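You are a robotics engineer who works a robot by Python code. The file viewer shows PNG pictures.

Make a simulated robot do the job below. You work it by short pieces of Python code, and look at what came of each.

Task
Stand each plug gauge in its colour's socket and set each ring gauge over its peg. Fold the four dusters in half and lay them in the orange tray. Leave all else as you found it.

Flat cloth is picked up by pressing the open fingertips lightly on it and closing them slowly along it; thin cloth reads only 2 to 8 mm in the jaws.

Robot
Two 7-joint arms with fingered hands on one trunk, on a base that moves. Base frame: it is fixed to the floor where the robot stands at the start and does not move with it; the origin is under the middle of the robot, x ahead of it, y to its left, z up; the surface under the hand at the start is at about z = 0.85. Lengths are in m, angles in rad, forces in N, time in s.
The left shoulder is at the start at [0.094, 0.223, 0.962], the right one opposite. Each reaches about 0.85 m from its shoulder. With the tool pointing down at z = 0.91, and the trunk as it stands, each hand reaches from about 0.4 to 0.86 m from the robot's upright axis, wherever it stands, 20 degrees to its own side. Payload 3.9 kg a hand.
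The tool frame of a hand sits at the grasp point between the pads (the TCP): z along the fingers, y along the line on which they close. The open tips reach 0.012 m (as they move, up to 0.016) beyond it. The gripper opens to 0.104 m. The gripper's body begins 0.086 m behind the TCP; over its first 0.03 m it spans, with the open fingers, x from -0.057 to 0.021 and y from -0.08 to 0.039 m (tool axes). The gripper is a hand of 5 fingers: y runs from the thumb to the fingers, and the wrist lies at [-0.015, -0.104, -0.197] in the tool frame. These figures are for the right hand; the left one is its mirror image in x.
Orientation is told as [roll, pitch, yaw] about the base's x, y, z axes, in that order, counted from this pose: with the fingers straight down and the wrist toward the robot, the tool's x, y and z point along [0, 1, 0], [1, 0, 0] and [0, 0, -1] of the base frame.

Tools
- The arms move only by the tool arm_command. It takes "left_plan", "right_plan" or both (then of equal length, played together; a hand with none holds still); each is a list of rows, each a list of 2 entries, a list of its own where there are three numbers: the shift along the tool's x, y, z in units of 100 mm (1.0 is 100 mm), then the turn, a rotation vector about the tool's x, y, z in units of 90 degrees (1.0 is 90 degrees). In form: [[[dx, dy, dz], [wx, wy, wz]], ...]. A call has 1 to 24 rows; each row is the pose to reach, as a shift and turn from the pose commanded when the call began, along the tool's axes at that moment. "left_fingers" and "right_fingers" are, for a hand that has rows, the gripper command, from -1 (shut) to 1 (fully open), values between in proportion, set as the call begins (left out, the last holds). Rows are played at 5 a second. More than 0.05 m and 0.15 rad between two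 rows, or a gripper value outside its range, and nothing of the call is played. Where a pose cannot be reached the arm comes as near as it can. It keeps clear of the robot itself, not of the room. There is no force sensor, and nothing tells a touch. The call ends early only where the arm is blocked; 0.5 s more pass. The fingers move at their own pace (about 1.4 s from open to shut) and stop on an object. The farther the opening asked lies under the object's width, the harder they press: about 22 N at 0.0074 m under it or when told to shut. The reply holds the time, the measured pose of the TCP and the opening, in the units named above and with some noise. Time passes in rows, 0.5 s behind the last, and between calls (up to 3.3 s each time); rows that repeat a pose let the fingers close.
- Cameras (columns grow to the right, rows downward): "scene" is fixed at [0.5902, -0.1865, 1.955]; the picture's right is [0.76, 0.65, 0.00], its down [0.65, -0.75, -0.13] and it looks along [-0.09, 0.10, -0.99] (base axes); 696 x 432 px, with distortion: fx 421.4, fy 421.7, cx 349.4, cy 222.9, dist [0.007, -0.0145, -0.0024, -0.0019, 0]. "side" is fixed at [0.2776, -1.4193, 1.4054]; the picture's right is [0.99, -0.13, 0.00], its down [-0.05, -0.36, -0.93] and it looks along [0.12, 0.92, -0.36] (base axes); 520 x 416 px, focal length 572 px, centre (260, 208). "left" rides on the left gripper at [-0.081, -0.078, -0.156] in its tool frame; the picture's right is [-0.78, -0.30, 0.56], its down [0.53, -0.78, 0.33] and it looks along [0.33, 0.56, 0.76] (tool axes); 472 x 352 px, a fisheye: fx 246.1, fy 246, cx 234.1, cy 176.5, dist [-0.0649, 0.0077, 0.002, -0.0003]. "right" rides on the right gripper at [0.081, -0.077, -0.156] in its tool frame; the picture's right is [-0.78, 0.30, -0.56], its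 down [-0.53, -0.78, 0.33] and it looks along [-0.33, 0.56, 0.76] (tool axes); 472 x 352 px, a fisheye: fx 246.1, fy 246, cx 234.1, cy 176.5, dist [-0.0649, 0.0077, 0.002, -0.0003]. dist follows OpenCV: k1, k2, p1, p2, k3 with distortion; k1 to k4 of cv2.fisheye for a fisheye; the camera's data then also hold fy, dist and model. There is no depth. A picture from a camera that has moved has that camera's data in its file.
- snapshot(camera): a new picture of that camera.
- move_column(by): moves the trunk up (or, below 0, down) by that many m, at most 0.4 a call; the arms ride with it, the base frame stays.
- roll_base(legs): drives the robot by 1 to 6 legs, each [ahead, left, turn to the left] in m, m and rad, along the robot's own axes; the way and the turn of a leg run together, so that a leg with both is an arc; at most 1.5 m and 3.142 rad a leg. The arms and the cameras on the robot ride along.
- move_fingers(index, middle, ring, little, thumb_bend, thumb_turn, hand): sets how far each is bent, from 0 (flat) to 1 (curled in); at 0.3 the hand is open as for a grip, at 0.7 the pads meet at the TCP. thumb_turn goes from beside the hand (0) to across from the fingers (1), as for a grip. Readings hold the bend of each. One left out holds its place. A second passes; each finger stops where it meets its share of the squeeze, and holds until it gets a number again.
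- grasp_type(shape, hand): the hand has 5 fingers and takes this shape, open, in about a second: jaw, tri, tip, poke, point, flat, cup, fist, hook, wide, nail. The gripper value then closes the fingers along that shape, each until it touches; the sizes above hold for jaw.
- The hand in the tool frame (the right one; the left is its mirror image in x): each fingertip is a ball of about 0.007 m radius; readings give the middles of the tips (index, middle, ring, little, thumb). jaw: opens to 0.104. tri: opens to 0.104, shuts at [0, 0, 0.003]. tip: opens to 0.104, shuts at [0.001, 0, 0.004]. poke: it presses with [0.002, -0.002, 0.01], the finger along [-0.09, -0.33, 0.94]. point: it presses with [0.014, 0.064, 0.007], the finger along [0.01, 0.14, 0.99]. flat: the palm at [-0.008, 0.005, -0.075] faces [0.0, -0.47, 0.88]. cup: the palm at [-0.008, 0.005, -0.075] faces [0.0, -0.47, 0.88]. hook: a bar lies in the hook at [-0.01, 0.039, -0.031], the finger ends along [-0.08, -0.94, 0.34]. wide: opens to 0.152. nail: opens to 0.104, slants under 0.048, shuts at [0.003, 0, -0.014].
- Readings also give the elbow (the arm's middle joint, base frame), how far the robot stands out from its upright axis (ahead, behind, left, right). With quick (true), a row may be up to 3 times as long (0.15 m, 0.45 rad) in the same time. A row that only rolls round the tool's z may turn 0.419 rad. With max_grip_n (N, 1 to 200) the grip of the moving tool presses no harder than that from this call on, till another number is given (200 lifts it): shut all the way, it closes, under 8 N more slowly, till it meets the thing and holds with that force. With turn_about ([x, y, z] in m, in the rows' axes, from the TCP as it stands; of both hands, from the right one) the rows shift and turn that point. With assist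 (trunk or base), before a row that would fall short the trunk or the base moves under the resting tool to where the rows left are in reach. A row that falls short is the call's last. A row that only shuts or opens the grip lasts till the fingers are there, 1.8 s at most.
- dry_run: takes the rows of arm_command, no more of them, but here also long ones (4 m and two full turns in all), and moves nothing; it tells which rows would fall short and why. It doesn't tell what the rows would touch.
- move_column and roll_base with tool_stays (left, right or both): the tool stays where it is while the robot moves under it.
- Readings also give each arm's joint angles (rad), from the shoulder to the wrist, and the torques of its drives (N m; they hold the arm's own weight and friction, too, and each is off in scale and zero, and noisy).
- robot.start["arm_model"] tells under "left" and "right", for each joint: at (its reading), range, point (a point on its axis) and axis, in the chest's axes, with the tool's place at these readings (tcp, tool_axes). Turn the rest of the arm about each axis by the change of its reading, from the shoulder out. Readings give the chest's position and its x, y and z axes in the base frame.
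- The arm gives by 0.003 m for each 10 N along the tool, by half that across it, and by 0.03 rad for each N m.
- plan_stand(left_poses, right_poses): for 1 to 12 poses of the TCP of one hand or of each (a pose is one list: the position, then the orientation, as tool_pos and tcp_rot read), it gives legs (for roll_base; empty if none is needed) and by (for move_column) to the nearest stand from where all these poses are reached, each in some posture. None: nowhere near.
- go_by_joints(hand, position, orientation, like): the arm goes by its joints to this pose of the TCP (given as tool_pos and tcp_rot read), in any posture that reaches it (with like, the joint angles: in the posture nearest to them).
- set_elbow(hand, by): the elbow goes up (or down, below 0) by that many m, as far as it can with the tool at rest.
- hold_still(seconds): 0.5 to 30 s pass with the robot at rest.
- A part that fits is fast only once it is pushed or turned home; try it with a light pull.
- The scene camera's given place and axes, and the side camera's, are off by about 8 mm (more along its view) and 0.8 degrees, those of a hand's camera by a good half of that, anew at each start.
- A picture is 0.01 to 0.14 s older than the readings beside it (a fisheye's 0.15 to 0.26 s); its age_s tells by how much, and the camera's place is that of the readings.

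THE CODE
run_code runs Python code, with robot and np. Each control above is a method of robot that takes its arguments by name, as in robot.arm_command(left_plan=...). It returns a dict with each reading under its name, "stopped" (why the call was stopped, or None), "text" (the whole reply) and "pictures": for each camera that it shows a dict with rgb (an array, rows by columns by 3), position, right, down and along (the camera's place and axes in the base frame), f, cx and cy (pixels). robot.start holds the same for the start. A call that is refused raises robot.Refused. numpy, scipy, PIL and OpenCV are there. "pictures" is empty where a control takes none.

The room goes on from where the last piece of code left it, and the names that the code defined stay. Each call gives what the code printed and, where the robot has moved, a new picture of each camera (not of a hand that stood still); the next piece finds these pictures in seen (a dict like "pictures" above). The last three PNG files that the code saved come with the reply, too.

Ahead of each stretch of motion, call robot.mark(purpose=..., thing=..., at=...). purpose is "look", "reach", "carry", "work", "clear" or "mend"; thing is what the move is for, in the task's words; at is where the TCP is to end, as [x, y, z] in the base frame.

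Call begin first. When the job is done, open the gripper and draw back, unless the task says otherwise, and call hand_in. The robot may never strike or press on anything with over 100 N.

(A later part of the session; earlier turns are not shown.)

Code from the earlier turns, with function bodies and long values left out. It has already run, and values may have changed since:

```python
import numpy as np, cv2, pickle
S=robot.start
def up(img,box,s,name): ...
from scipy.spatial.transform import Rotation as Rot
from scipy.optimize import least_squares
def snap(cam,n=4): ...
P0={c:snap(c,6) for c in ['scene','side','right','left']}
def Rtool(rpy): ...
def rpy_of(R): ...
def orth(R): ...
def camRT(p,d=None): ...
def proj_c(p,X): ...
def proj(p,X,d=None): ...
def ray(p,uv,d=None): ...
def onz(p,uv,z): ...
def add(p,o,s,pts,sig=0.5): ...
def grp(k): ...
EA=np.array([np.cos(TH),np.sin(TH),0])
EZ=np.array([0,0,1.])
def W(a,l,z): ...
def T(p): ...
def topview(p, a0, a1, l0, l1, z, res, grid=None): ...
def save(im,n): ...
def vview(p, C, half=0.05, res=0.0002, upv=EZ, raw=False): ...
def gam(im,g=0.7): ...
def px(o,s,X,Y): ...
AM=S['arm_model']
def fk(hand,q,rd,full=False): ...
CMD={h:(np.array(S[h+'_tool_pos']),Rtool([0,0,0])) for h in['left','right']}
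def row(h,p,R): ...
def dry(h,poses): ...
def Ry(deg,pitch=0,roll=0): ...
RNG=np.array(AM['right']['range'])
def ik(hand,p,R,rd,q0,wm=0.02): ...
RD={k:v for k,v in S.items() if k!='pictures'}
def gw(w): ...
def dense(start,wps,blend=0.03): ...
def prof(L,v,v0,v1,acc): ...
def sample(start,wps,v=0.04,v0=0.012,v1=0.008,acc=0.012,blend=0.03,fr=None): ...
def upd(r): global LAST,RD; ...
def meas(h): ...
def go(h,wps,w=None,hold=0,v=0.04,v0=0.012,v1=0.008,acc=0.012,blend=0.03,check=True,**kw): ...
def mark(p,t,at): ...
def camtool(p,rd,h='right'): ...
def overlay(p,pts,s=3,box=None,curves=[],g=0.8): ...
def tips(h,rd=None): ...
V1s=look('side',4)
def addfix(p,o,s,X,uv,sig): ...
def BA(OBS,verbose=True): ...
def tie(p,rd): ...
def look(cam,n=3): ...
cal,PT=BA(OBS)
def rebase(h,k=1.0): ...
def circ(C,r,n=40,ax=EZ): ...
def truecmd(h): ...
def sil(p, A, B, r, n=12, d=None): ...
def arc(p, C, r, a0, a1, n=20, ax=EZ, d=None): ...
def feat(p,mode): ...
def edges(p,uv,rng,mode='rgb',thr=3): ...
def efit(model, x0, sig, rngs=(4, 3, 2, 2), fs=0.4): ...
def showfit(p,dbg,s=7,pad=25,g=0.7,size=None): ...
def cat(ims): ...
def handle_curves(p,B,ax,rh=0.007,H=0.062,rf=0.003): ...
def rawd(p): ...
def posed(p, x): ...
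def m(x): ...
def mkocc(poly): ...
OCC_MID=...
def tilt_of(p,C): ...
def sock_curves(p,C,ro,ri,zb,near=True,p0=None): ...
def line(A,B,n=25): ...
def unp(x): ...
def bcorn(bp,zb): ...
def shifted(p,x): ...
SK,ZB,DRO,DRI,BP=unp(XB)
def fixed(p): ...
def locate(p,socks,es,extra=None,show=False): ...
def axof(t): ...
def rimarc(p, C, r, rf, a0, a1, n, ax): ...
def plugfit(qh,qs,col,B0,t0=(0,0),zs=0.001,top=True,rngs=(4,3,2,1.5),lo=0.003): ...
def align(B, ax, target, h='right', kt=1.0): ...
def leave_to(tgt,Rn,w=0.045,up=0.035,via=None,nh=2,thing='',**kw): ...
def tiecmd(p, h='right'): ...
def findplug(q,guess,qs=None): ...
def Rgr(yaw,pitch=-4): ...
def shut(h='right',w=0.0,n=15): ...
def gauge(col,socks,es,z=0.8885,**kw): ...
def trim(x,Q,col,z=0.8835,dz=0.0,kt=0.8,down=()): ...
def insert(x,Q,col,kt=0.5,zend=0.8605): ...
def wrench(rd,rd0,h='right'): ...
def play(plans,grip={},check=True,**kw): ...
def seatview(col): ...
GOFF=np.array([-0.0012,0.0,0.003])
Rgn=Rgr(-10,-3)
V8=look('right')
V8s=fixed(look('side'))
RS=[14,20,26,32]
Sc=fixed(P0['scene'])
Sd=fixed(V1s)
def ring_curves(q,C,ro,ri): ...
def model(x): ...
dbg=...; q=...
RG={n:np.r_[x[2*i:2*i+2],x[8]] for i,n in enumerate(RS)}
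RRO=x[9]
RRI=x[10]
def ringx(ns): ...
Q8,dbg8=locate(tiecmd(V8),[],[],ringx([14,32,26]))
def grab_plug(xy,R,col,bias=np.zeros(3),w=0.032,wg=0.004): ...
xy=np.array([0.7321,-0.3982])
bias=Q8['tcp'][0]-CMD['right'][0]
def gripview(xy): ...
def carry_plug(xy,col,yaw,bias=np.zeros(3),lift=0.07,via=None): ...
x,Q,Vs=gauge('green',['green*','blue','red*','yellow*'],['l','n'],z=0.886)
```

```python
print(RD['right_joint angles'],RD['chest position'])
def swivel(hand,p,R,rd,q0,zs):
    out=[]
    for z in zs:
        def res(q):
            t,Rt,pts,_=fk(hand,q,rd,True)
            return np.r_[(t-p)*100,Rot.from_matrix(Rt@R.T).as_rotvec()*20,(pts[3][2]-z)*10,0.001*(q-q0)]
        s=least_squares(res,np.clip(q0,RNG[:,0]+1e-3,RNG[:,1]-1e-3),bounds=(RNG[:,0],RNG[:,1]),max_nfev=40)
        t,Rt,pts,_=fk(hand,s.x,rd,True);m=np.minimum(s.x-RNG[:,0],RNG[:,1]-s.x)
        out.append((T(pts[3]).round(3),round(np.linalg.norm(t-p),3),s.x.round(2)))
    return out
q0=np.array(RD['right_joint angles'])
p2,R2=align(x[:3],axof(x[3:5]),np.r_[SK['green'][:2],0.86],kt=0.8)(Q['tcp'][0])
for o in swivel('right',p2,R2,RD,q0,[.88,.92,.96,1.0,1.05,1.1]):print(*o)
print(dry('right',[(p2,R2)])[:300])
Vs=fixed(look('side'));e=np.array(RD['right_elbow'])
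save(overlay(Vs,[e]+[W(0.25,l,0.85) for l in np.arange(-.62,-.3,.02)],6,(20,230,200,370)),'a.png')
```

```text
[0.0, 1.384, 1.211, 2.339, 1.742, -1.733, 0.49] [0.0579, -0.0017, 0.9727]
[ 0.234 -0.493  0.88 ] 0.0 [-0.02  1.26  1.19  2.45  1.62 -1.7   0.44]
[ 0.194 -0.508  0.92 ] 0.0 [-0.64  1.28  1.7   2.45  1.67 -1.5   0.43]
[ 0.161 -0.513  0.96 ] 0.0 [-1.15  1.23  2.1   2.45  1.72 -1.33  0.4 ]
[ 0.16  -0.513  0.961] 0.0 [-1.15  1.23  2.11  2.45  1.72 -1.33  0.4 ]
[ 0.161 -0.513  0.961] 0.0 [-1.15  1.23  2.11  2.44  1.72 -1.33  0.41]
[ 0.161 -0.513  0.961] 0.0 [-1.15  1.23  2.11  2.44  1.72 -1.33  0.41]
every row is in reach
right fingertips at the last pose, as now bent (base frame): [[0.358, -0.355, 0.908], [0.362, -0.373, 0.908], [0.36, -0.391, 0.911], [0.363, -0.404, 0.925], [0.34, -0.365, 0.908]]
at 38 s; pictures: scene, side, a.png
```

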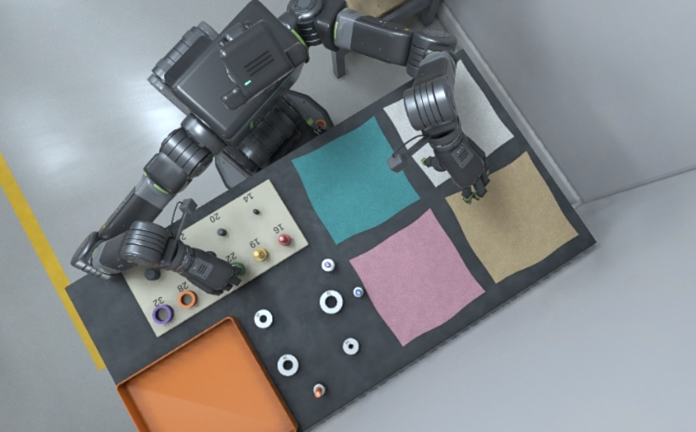

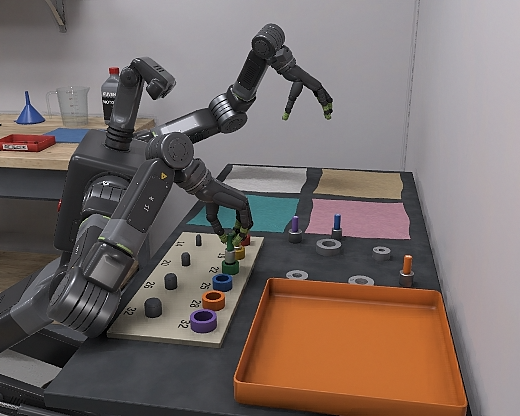

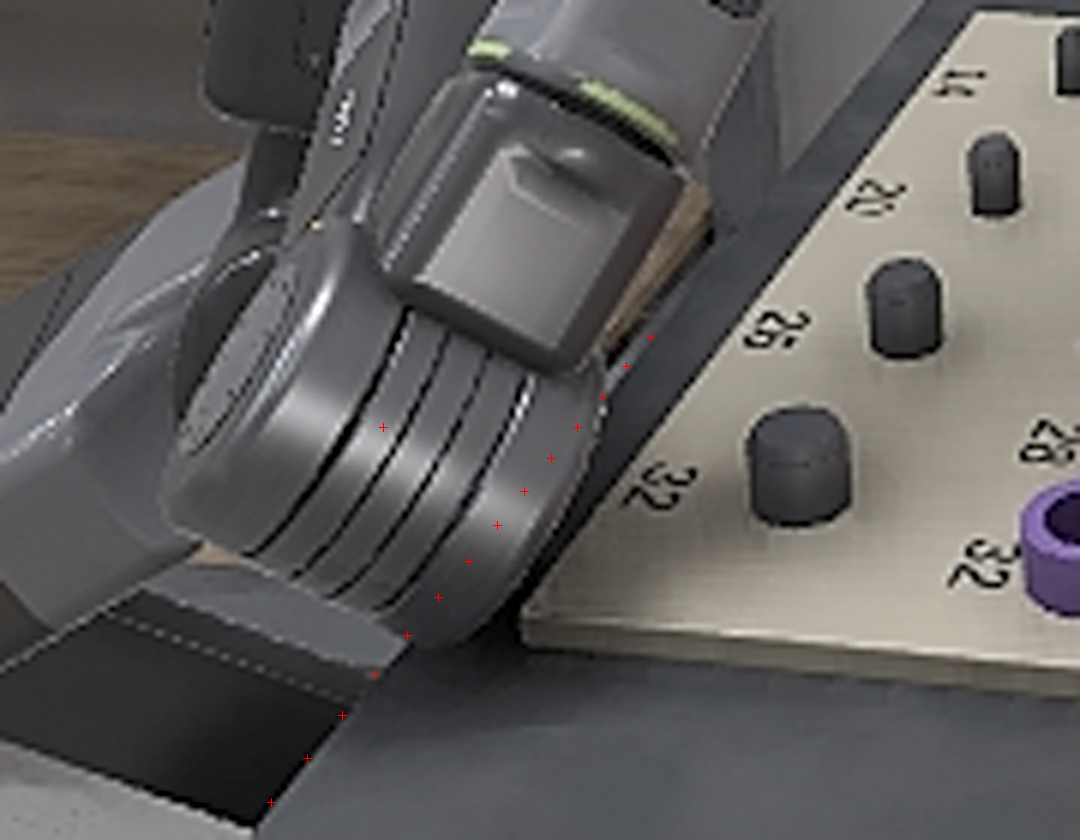

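```python
mark('carry','green plug gauge to its socket (elbow clear of the table)',CMD['right'][0])
r=robot.set_elbow(hand='right',by=0.05);upd(r)
print(r['stopped'],T(np.array(RD['right_elbow'])),RD['right_joint angles'],meas('right')[0]-CMD['right'][0],truecmd('right')-CMD['right'][0],RD['clock'])
x,Q,Vs=gauge('green',['green*','blue','red*','yellow*'],['l','n'],z=0.886)
trim(x,Q,'green')
x,Q,Vs=gauge('green',['green*','blue','red*','yellow*'],['l','n'],z=0.8835)
```

```text
None [ 0.2003 -0.5087  0.9645] [-1.147, 1.347, 2.218, 2.337, 1.819, -1.497, 0.442] [ 0.0003 -0.0002  0.0025] [-0.0002 -0.0002  0.0019] 40.5
hand pose off by [-0.5 -0.  -0.9  4.6  2.5  2.7] (130, 0.11)
[ 0.3498 -0.3648  0.8861  0.0621 -0.0113 -0.0001 -0.0003] (75, 0.3)
off mm [-0.71  1.1   4.96] tilt deg [ 3.6 -0.7] tcp-cmd [-0.8 -0.1  0.2]
right n 2 pos [ 0.3497 -0.3642  0.9347] err mm [0.3 0.4 1.6] rot err [0.16 0.3  0.08] w 0.0087 elbow [ 0.182 -0.514  0.958]
hand pose off by [-0.2 -0.6 -0.1  4.5  3.5  3.5] (128, 0.12)
[ 0.3517 -0.3665  0.8834 -0.005  -0.0089  0.0002  0.0002] (73, 0.2)
off mm [ 1.13 -0.65  2.32] tilt deg [-0.3 -0.5] tcp-cmd [-0.5 -0.4  0.6]
at 41 s; pictures: scene, right, side, a.png
```

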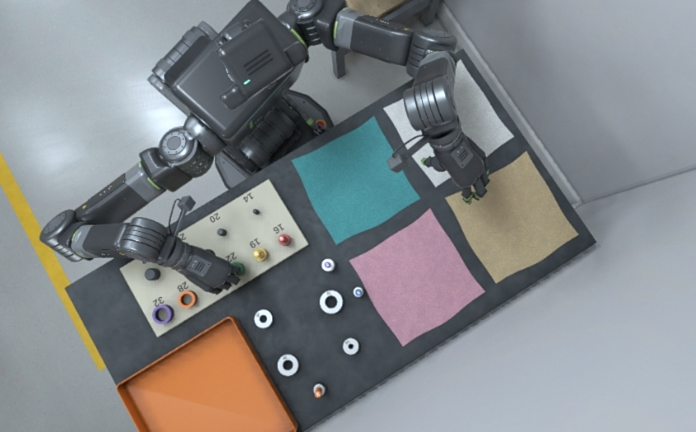

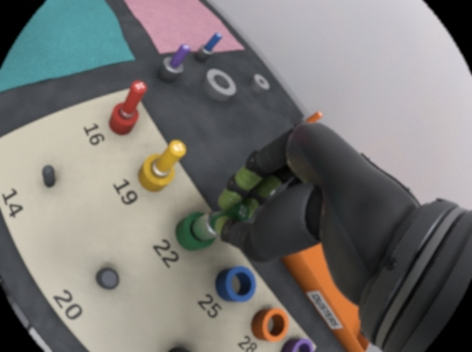

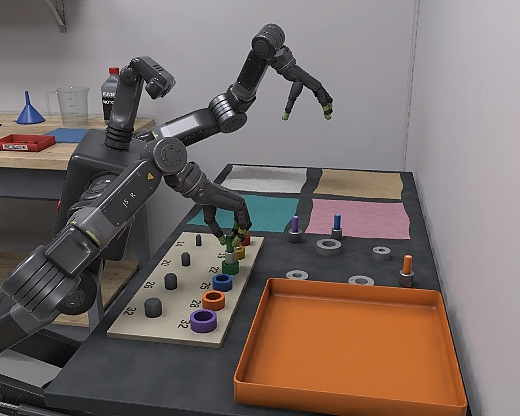

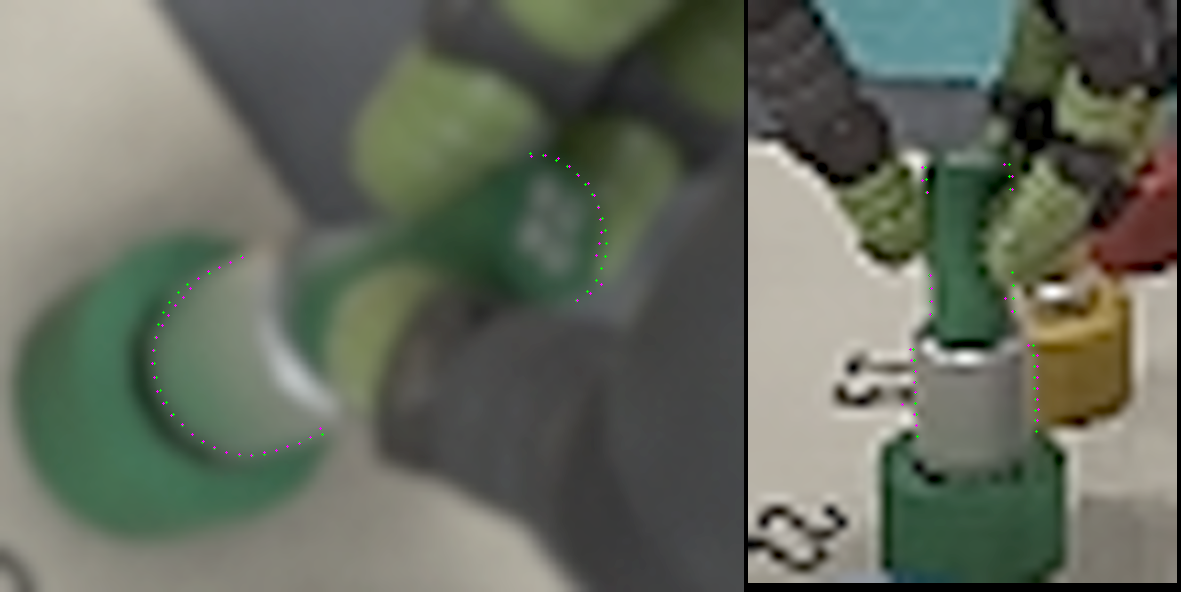

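```python
def insert(x,Q,col,kt=0.5,kp=0.8,zend=0.8605):
    B=x[:3].copy();z0=min(B[2],0.8835)
    p2,R2=align(B,axof(x[3:5]),np.r_[B[:2]+kp*(SK[col][:2]-B[:2]),z0],kt=kt)(Q['tcp'][0]);D=z0-zend
    mark('work',col+' plug gauge into its socket',p2-D*EZ)
    play({'right':[(p2-d*EZ,R2) for d in (0,0.0015,0.004,0.007,0.011,0.015,0.019,D-.001,D)]})
    seatview(col)
insert(x,Q,'green')
```

```text
right n 9 pos [ 0.3487 -0.3639  0.9134] err mm [ 0.1 -0.   3.3] rot err [0.14 0.4  0.06] w 0.0079 elbow [ 0.19  -0.509  0.932]
at 44 s; pictures: scene, right, side, a.png
```

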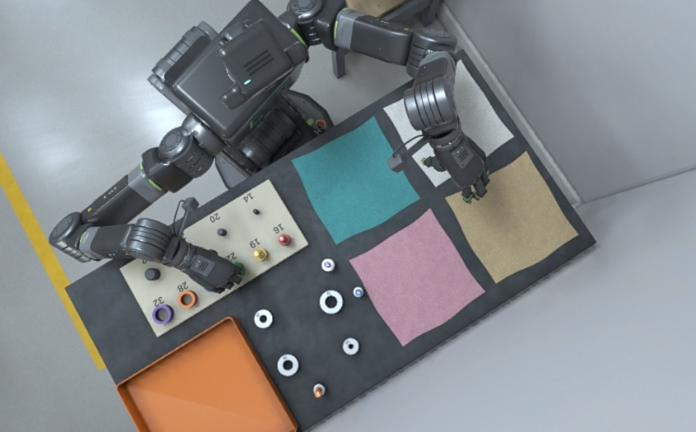

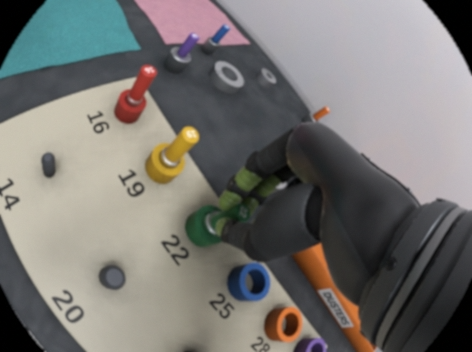

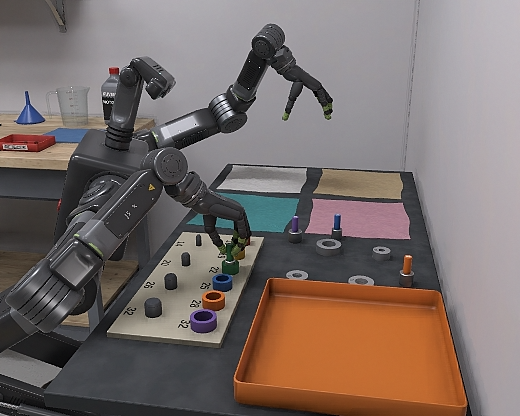

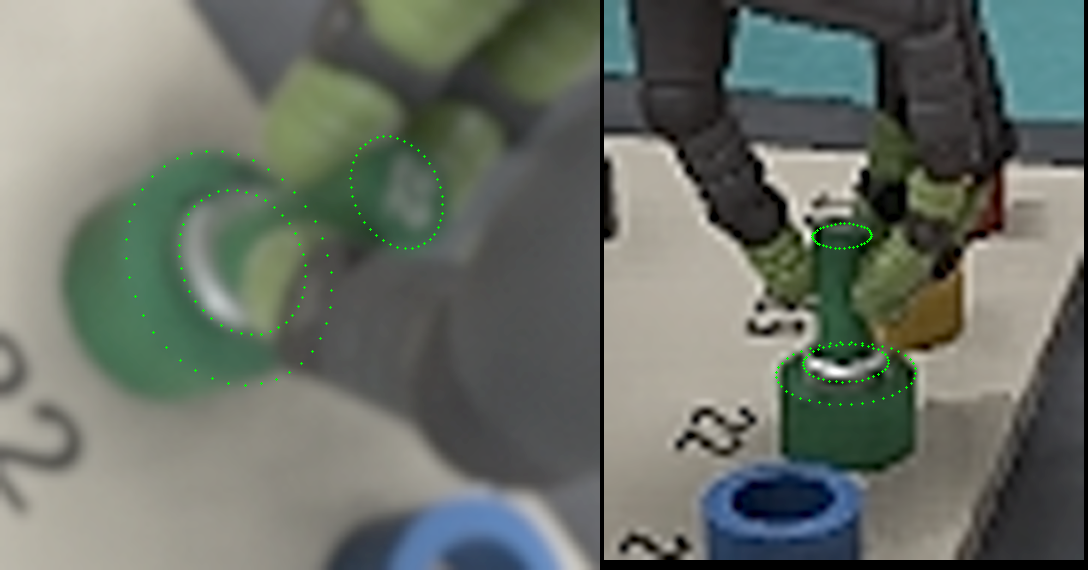

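```python
Sc0=fixed(P0['scene'])
save(topview(Sc0,-0.7,0.6,-1.0,1.1,0.0,0.0016,0.1),'a.png')
up(P0['scene']['rgb'],(130,0,480,200),4,'b.png')
up(gam(P0['side']['rgb'],.7),(0,60,260,416),3,'c.png')
```

```text
at 44 s; pictures: a.png, b.png, c.png
```

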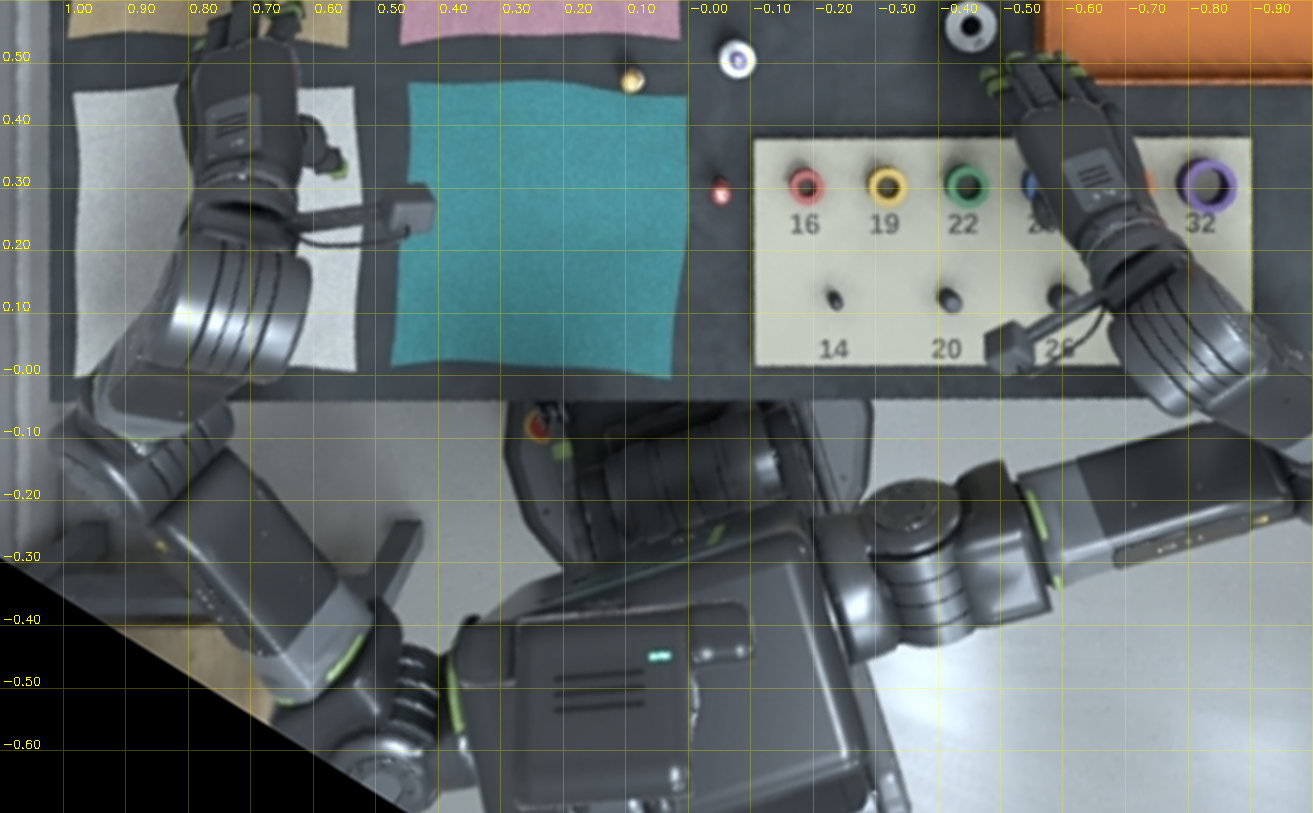

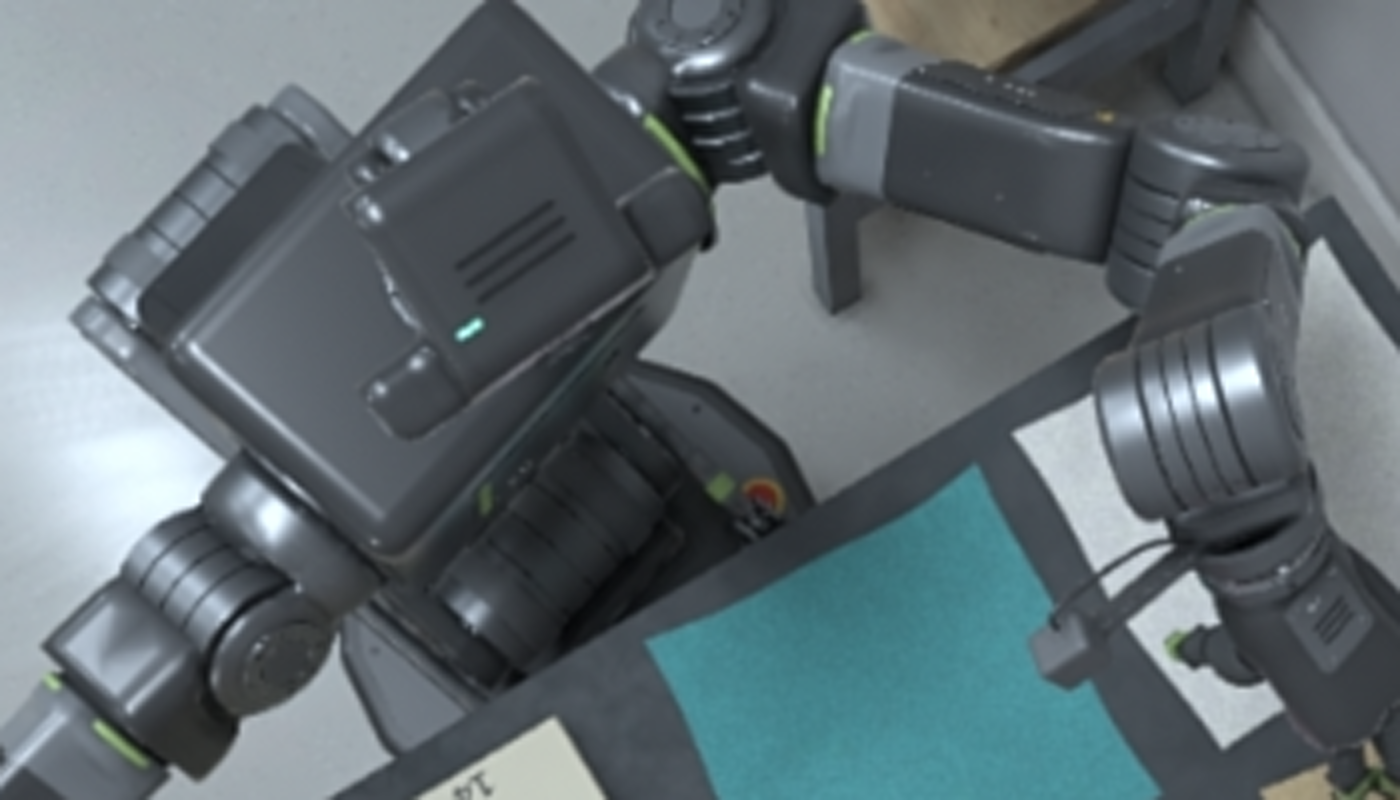

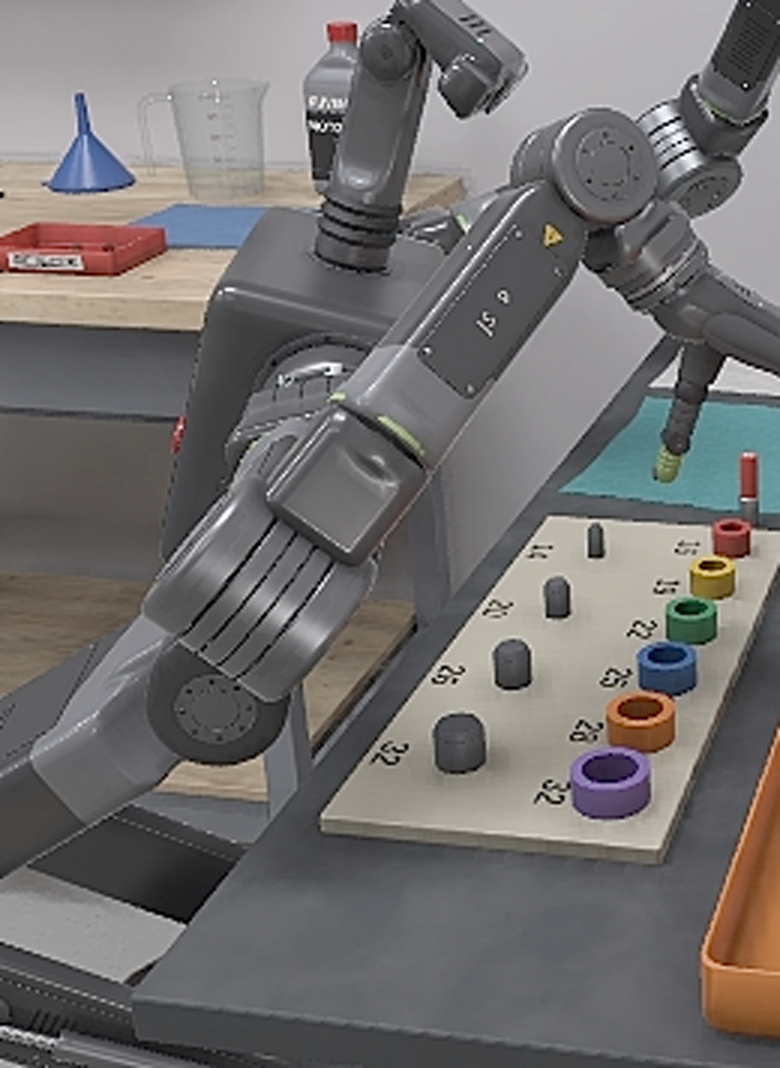

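```python
def standrd(a,l,hd,dz=0,rd=None):
    # chest pose for a stand given in table axes; hd = heading in the base frame (deg)
    rd=rd or S;Rz=Rot.from_euler('z',hd,degrees=True).as_matrix()
    return {'chest position':Rz@np.array(rd['chest position'])+W(a,l,dz),'chest axes':np.array(rd['chest axes'])@Rz.T}
# fast FK/IK
def _rod(a,th):
    K=np.array([[0,-a[2],a[1]],[a[2],0,-a[0]],[-a[1],a[0],0]]);return np.eye(3)+np.sin(th)*K+(1-np.cos(th))*K@K
MD={h:(np.array(AM[h]['point']),np.array(AM[h]['axis'])/np.linalg.norm(AM[h]['axis'],axis=1)[:,None],np.array(AM[h]['at']),np.array(AM[h]['tcp']),orth(np.array(AM[h]['tool_axes']).T)) for h in AM}
def fkc(h,q):
    P,A,at,tc,ta=MD[h];R=np.eye(3);t=np.zeros(3);pts=np.zeros((7,3));ax=np.zeros((7,3))
    for i in range(7):
        pts[i]=R@P[i]+t;ax[i]=R@A[i];Ri=_rod(A[i],q[i]-at[i]);t=t+R@(P[i]-Ri@P[i]);R=R@Ri
    return R@tc+t,R@ta,pts,ax
MID=RNG.mean(1);HW=(RNG[:,1]-RNG[:,0])/2
def ikf(h,p,R,rd,q0,it=40):
    C=orth(np.array(rd['chest axes']).T);c=np.array(rd['chest position']);pc=C.T@(p-c);Rc=C.T@R;q=np.array(q0,float)
    for k in range(it):
        t,Rt,pts,ax=fkc(h,q);E=Rc@Rt.T;e=np.r_[pc-t,0.3*0.5*np.array([E[2,1]-E[1,2],E[0,2]-E[2,0],E[1,0]-E[0,1]])]
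        J=np.r_[np.cross(ax,t-pts).T,0.3*ax.T];Ji=J.T@np.linalg.inv(J@J.T+2e-4*np.eye(6));N=np.eye(7)-np.linalg.pinv(J)@J
        u=(q-MID)/HW;dq=Ji@e+(N@(-0.5*u**3/HW) if k<it-8 else 0);dq*=min(1,0.4/max(np.abs(dq).max(),1e-9))
        q=np.clip(q+dq,RNG[:,0],RNG[:,1])
    t,Rt,pts,ax=fkc(h,q);m=np.minimum(q-RNG[:,0],RNG[:,1]-q)
    return q,np.linalg.norm(pc-t)+0.1*np.linalg.norm(Rc-Rt),m.min(),m.argmin()+1,pts@C.T+c
def eclear(e):
    a,l,z=T(e);return np.linalg.norm([max(0.25-a,0),max(z-0.86,0),max(-0.63-l,l-0.57,0)])
qs=np.array(S['right_joint angles'])
for k,pp,Rr in [('start',np.array([.394,-.394,.997]),Ry(0)),('green',np.array([.351,-.364,.938]),Rgr(10,-3)),('yel',np.array([.37,-.296,.938]),Rgr(8)),('red',np.array([.392,-.23,.938]),Ry(8)),('gp',np.array([.732,-.397,.903]),Rgr(-10,-3))]:
    q,e,m,j,pts=ikf('right',pp,Rr,S,qs);print(k,q.round(2),T(pts[3]))
tasks=[('p_orange',.90,-6),('p_blue',.9,-6),('s_blue',.91,-7),('s_purple',.91,-7),('r14',.867,0),('r26',.867,0),('g14',.877,0),('g20',.877,0),('g32',.877,0)]
for st in [(-.04,.14,0,0),(-.04,.14,0,.08),(-.05,.12,-17.5,0),(-.05,.12,-17.5,.08),(-.02,.12,-17.5,.08),(-.08,.06,0,0),(-.08,.06,0,.08)]:
    rd=standrd(*st);o=str(st)+'\n'
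    for k,z,pt in tasks:
        best=None
        for yaw in(-35,-20,-5,10,25):
            q,e,m,j,pts=ikf('right',np.r_[PT[k][:2],z],Rgr(yaw,pt),rd,qs,25);sc=min(m,0.5)-30*e+min(eclear(pts[3]),.11)*5
            if best is None or sc>best[0]:best=(sc,yaw,e,m,j,eclear(pts[3]))
        o+='%s y%d e%.3f m%.2f j%d c%.2f|'%(k,*best[1:])
    print(o)
```

```text
start [ 0.86  1.76  0.19  2.07  1.79 -1.57  0.53] [ 0.2356 -0.4962  1.0276]
green [ 0.08  1.36  1.13  2.34  1.72 -1.75  0.48] [ 0.2517 -0.4946  0.9118]
yel [ 0.64  1.61  0.44  2.44  1.71 -1.51  0.78] [ 0.2639 -0.4934  0.9891]
red [ 0.2   2.03  0.72  2.41  1.78 -1.2   0.99] [ 0.2718 -0.4507  1.1155]
gp [-0.74  2.4   0.99  1.05  1.71 -0.95  0.46] [ 0.4321 -0.3177  1.0802]
(-0.04, 0.14, 0, 0)
p_orange y-20 e0.000 m0.33 j2 c0.20|p_blue y25 e0.000 m0.51 j2 c0.22|s_blue y-5 e0.000 m0.22 j6 c0.10|s_purple y-35 e0.000 m0.20 j6 c0.09|r14 y10 e0.000 m0.34 j2 c0.20|r26 y-20 e0.000 m0.57 j2 c0.20|g14 y25 e0.000 m0.08 j4 c0.11|g20 y10 e0.000 m0.17 j6 c0.17|g32 y-20 e0.000 m0.15 j6 c0.18|
(-0.04, 0.14, 0, 0.08)
p_orange y-35 e0.000 m0.33 j2 c0.27|p_blue y25 e0.000 m0.53 j2 c0.28|s_blue y-5 e0.000 m0.41 j6 c0.15|s_purple y-35 e0.000 m0.39 j6 c0.13|r14 y-5 e0.000 m0.35 j2 c0.27|r26 y-35 e0.000 m0.55 j2 c0.27|g14 y25 e0.000 m0.00 j4 c0.18|g20 y25 e0.000 m0.28 j4 c0.21|g32 y-35 e0.000 m0.34 j6 c0.22|
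(-0.05, 0.12, -17.5, 0)
p_orange y-35 e0.157 m0.00 j2 c0.18|p_blue y25 e0.007 m0.00 j2 c0.21|s_blue y-20 e0.000 m0.50 j4 c0.22|s_purple y-20 e0.000 m0.62 j6 c0.20|r14 y-5 e0.164 m0.00 j2 c0.17|r26 y-20 e0.000 m0.05 j2 c0.19|g14 y25 e0.000 m0.16 j4 c0.25|g20 y25 e0.000 m0.35 j4 c0.20|g32 y-20 e0.000 m0.32 j6 c0.23|
(-0.05, 0.12, -17.5, 0.08)
p_orange y-35 e0.195 m0.00 j2 c0.22|p_blue y25 e0.000 m0.01 j2 c0.26|s_blue y10 e0.000 m0.66 j4 c0.22|s_purple y-35 e0.000 m0.68 j6 c0.22|r14 y-5 e0.148 m0.00 j2 c0.22|r26 y-5 e0.000 m0.07 j2 c0.23|g14 y25 e0.000 m0.09 j4 c0.24|g20 y25 e0.000 m0.28 j4 c0.24|g32 y-20 e0.000 m0.48 j6 c0.27|
(-0.02, 0.12, -17.5, 0.08)
p_orange y-20 e0.080 m0.00 j2 c0.23|p_blue y25 e0.000 m0.07 j2 c0.27|s_blue y10 e0.000 m0.57 j4 c0.20|s_purple y-5 e0.000 m0.60 j6 c0.20|r14 y-5 e0.076 m0.00 j2 c0.23|r26 y-5 e0.000 m0.18 j2 c0.25|g14 y25 e0.001 m0.00 j4 c0.21|g20 y25 e0.000 m0.21 j4 c0.23|g32 y-20 e0.000 m0.44 j6 c0.26|
(-0.08, 0.06, 0, 0)
p_orange y-20 e0.000 m0.11 j2 c0.19|p_blue y25 e0.000 m0.29 j2 c0.22|s_blue y-5 e0.000 m0.31 j6 c0.11|s_purple y-20 e0.000 m0.26 j6 c0.12|r14 y-5 e0.000 m0.11 j2 c0.20|r26 y-5 e0.000 m0.42 j2 c0.20|g14 y25 e0.000 m0.04 j4 c0.08|g20 y25 e0.000 m0.22 j4 c0.14|g32 y-20 e0.000 m0.17 j6 c0.20|
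(-0.08, 0.06, 0, 0.08)
p_orange y-20 e0.000 m0.17 j2 c0.24|p_blue y25 e0.000 m0.30 j2 c0.28|s_blue y10 e0.000 m0.48 j6 c0.15|s_purple y-20 e0.000 m0.44 j6 c0.16|r14 y-5 e0.000 m0.14 j2 c0.25|r26 y-20 e0.000 m0.41 j2 c0.27|g14 y25 e0.019 m0.00 j4 c0.14|g20 y25 e0.000 m0.15 j4 c0.19|g32 y-20 e0.000 m0.37 j6 c0.24|
at 44 s; pictures: none, as the robot has not moved
```

```python
def sync(hs=('left','right')):
    for h in hs:
        CMD[h]=meas(h);t=truecmd(h);CMD[h]=(t-[0,0,.0013],CMD[h][1])
mark('clear','green plug gauge',CMD['right'][0]+0.06*EZ)
shut(w=0.04)
r=robot.move_column(by=0.06);upd(r)
print(r['stopped'],RD['right_tool_pos'],RD['right_tcp_rot'],RD['left_tool_pos'],RD['left_tcp_rot'],RD['chest position'],RD['chest axes'],RD['trunk travel left (down, up)'])
```

```text
shut: w 0.0394 [[0.0056, 0.0265, 0.0035], [-0.0119, 0.0275, 0.0037], [-0.0006, -0.0275, 0.0036]] t 45.1
None [0.3488, -0.3646, 0.9701] [-0.018, -0.089, 0.18] [0.6038, 0.0869, 1.1432] [-0.004, 0.0, 0.001] [0.0275, -0.0006, 1.0408] [[0.9814, 0.0003, -0.1919], [0.0, 1.0, 0.0016], [0.1919, -0.0016, 0.9814]] [-0.16, 0.231]
at 46 s; pictures: scene, right, left, side
```

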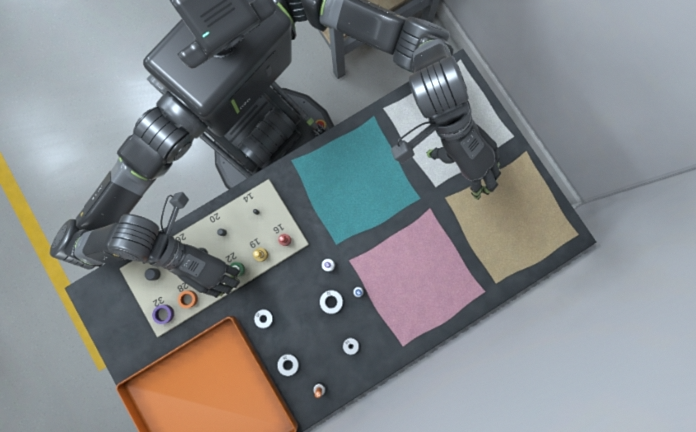

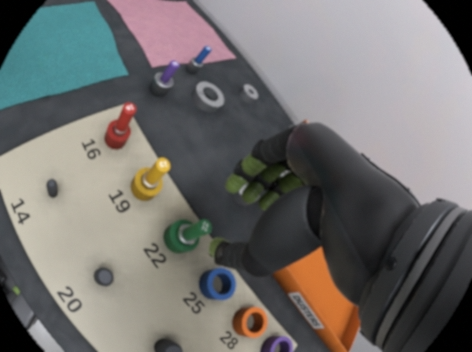

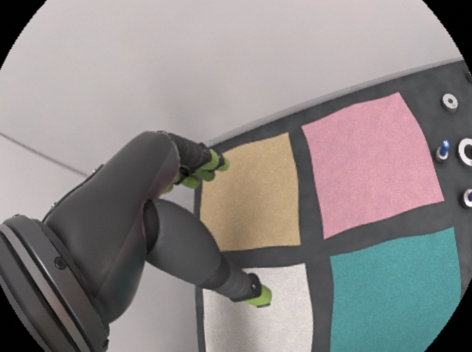

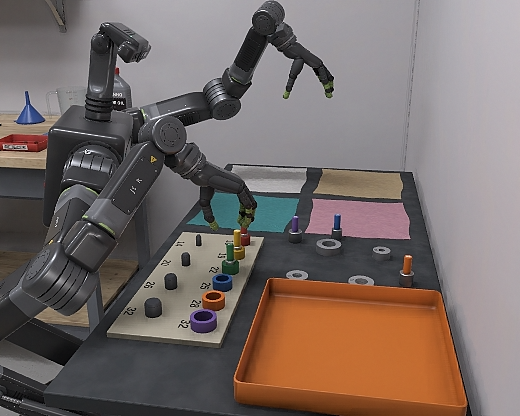

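```python
CH1={k:RD[k] for k in('chest position','chest axes')}
for st in [(-.02,.14,0,0),(-.01,.15,0,0),(-.03,.12,0,0),(-.01,.12,5,0)]:
    rd=standrd(*st,rd=CH1);o=str(st)+'\n'
    for k,z,pt in tasks:
        best=None
        for yaw in(-35,-20,-5,10,25,40):
            q,e,m,j,pts=ikf('right',np.r_[PT[k][:2],z],Rgr(yaw,pt),rd,qs,25);sc=min(m,0.4)-30*e+min(eclear(pts[3]),.11)*5-abs(yaw)*1e-3
            if best is None or sc>best[0]:best=(sc,yaw,e,m,j,eclear(pts[3]))
        o+='%s y%d e%.3f m%.2f j%d c%.2f|'%(k,*best[1:])
    print(o)
print(RD['stands out'])
```

```text
(-0.02, 0.14, 0, 0)
p_orange y-35 e0.000 m0.24 j1 c0.26|p_blue y-5 e0.000 m0.40 j2 c0.30|s_blue y-5 e0.000 m0.38 j6 c0.14|s_purple y-20 e0.000 m0.34 j6 c0.12|r14 y-20 e0.000 m0.27 j2 c0.27|r26 y10 e0.000 m0.64 j6 c0.11|g14 y40 e0.000 m0.10 j4 c0.15|g20 y25 e0.000 m0.27 j4 c0.20|g32 y-20 e0.000 m0.29 j6 c0.21|
(-0.01, 0.15, 0, 0)
p_orange y-35 e0.000 m0.29 j1 c0.27|p_blue y-5 e0.000 m0.43 j2 c0.30|s_blue y-5 e0.000 m0.36 j6 c0.14|s_purple y-20 e0.000 m0.33 j6 c0.11|r14 y-5 e0.000 m0.30 j1 c0.27|r26 y10 e0.000 m0.65 j6 c0.11|g14 y40 e0.000 m0.10 j4 c0.16|g20 y25 e0.000 m0.27 j6 c0.20|g32 y-20 e0.000 m0.28 j6 c0.20|
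(-0.03, 0.12, 0, 0)
p_orange y-35 e0.000 m0.20 j1 c0.26|p_blue y10 e0.000 m0.39 j2 c0.30|s_blue y-5 e0.000 m0.39 j6 c0.14|s_purple y-20 e0.000 m0.36 j6 c0.13|r14 y-5 e0.000 m0.21 j1 c0.26|r26 y10 e0.000 m0.65 j6 c0.11|g14 y40 e0.000 m0.08 j4 c0.14|g20 y40 e0.000 m0.26 j6 c0.18|g32 y-20 e0.000 m0.29 j6 c0.22|
(-0.01, 0.12, 5, 0)
p_orange y-20 e0.000 m0.42 j1 c0.26|p_blue y-5 e0.000 m0.50 j2 c0.30|s_blue y-5 e0.000 m0.33 j6 c0.13|s_purple y-20 e0.000 m0.30 j6 c0.11|r14 y-5 e0.000 m0.42 j1 c0.27|r26 y-5 e0.000 m0.76 j6 c0.11|g14 y40 e0.000 m0.01 j4 c0.14|g20 y40 e0.000 m0.22 j6 c0.18|g32 y-20 e0.000 m0.29 j6 c0.21|
[0.68, 0.429, 0.337, 0.616]
at 46 s; pictures: none, as the robot has not moved
```

```python
mark('reach','blue plug gauge',np.r_[PT['p_blue'][:2],0.94])
r=robot.roll_base(legs=[[0.025,0.147,0.0]]);upd(r);print(r['stopped'],RD['robot x, y, heading'],RD['right_tool_pos'],RD['chest position'])
sync()
Rb=Rgr(-5,-6)
tgt=np.r_[PT['p_blue'][:2]+[.0007,.0003],0.897]-Rb@GOFF;tgt[2]=0.942
p,R=CMD['right']
go('right',[(tgt+[-0.05,0,0.02],Rb),(tgt,Rb)],w=0.04)
V9=look('right');V9['occ']=OCC_MID;V9s=fixed(look('side'))
Q9,dbg=locate(tiecmd(V9),[],[],ringx([32]));print(Q9['tcp'][0]-CMD['right'][0])
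xy,im=findplug(Q9,PT['p_blue'],V9s);save(im,'a.png')
```

```text
None [0.0283, 0.1492, -0.0] [0.3756, -0.2152, 0.9725] [0.0525, 0.1477, 1.0407]
right n 9 pos [ 0.6199 -0.2064  0.9445] err mm [2.5 0.5 2.5] rot err [0.01 0.1  0.36] w 0.0394 elbow [ 0.317 -0.263  1.163]
hand pose off by [ 0.1  0.2 -1.3  0.9 -0.2 -0. ] (32, 0.08)
[ 0.0007  0.0004 -0.0002]
plug [ 0.6178 -0.2087  0.0006] (64, 0.43) from guess [ 0.9783 -0.2896]
at 51 s; pictures: scene, right, left, side, a.png
```

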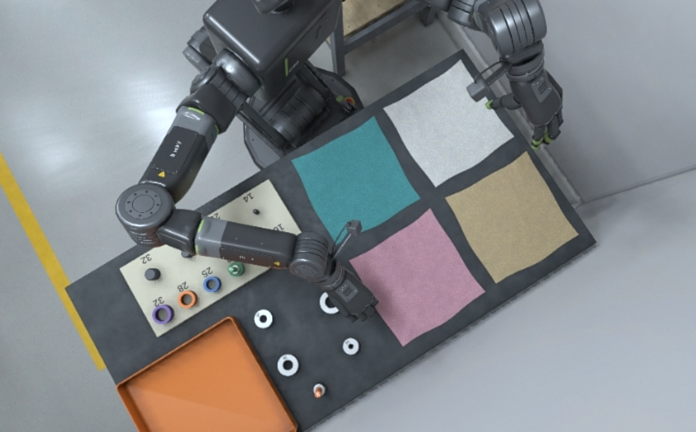

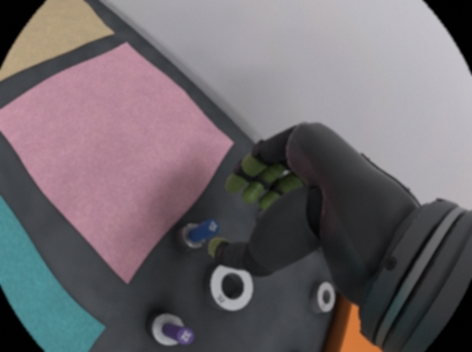

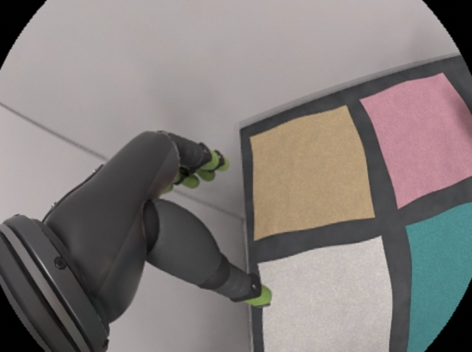

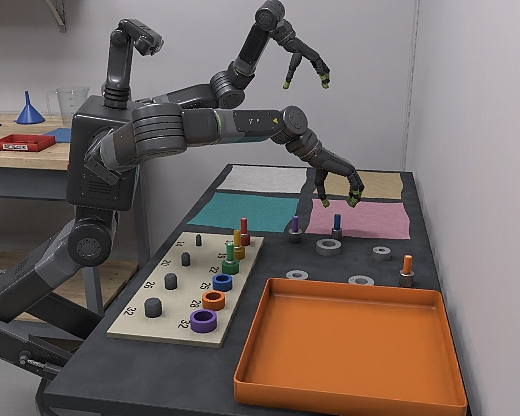

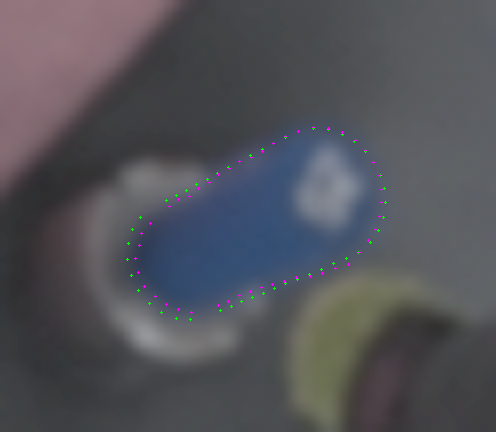

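```python
bias=Q9['tcp'][0]-CMD['right'][0]
g=grab_plug(xy,Rb,'blue',bias)
hov=carry_plug(xy,'blue',-5,bias,lift=0.06,via=[(np.r_[SK['blue'][:2],0.97]+0.1*EA,Rb)])
x,Q,Vs=gauge('blue',['blue*','orange','red*','yellow*','green*'],['l','n'],z=0.886)
```

```text
right n 4 pos [ 0.6171 -0.2071  0.9013] err mm [0.1 0.7 0.6] rot err [-0.05  0.05  0.35] w 0.0325 elbow [ 0.324 -0.27   1.142]
shut: w 0.0097 [[0.0074, 0.0082, 0.0039], [-0.0115, 0.0126, 0.0047], [0.0003, -0.01, 0.0019]] t 53.6
right n 16 pos [ 0.3312 -0.4303  0.9373] err mm [0.8 0.4 1.6] rot err [0.   0.04 0.02] w 0.0047 elbow [ 0.137 -0.334  0.884]
[[0.006, 0.0072, 0.0057], [-0.0102, 0.0122, 0.0043], [-0.0001, -0.0122, 0.0028]]
hand pose off by [-0.1 -1.2 -1.   2.2 -2.2  3.1] (108, 0.14)
[ 0.3309 -0.4369  0.8854 -0.0103 -0.0177 -0.0002 -0.0001] (69, 0.28)
off mm [ 1.25 -4.19  4.28] tilt deg [-0.6 -1. ] tcp-cmd [-0.2 -1.1 -0.3]
at 58 s; pictures: scene, right, side, a.png
```

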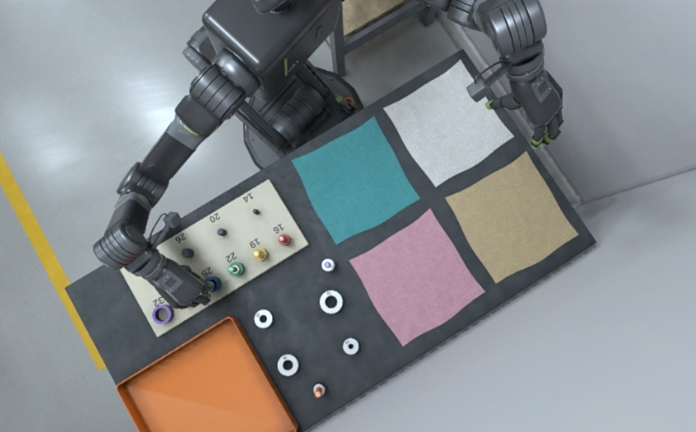

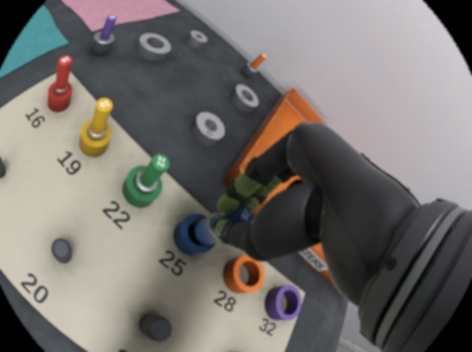

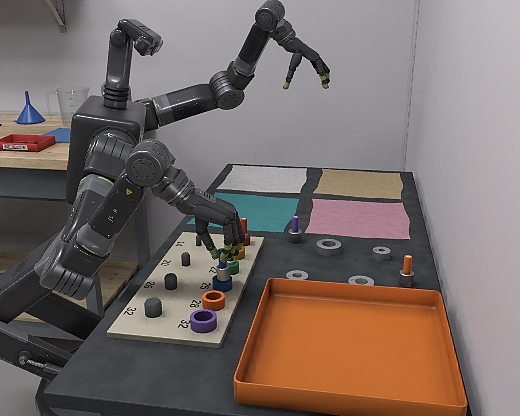

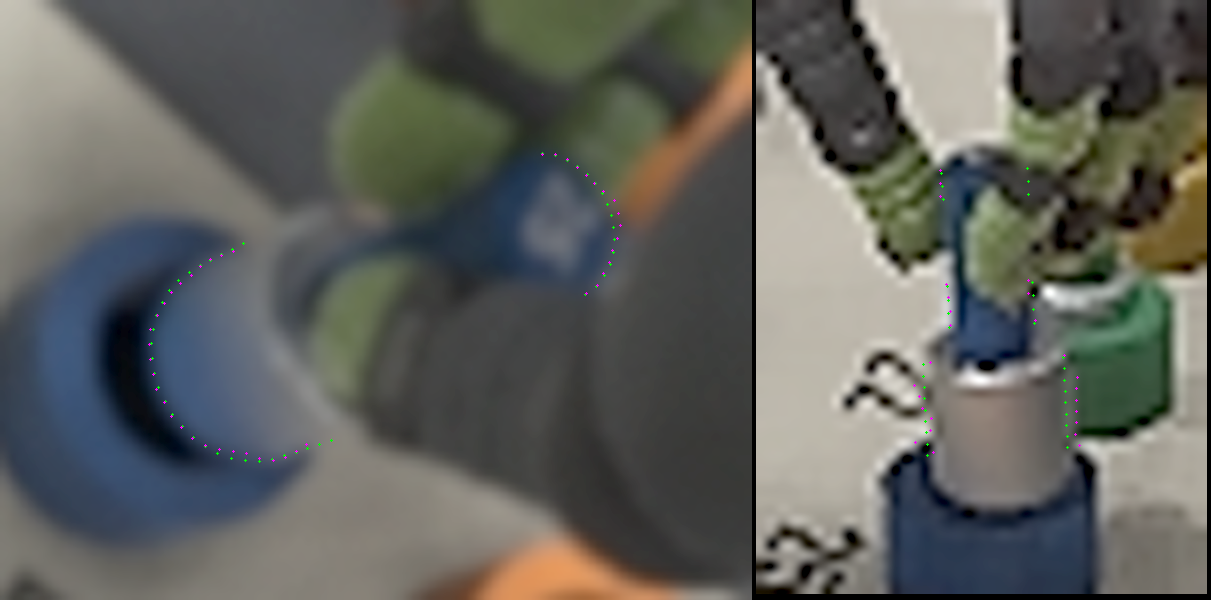

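```python
trim(x,Q,'blue')
x,Q,Vs=gauge('blue',['blue*','orange','red*','yellow*','green*'],['l','n'],z=0.8835,rngs=(3,2,1.2,1))
print(np.array(RD['right_fingertips'])[[0,1,4]].tolist())
```

```text
right n 2 pos [ 0.3313 -0.4251  0.9361] err mm [1.7 0.7 2.4] rot err [-0.02 -0.13  0.1 ] w 0.0046 elbow [ 0.138 -0.334  0.884]
hand pose off by [ 0.2 -0.9 -1.1  3.7 -2.9  2.3] (110, 0.13)
[ 0.3308 -0.4308  0.8838  0.0072 -0.0425  0.     -0.0001] (64, 0.16)
off mm [1.13 1.86 2.66] tilt deg [ 0.4 -2.4] tcp-cmd [ 0.5 -0.6 -0.1]
[[0.0055, 0.0042, 0.0031], [-0.0116, 0.0137, 0.0051], [0.0003, -0.0105, 0.0033]]
at 59 s; pictures: scene, right, side, a.png
```

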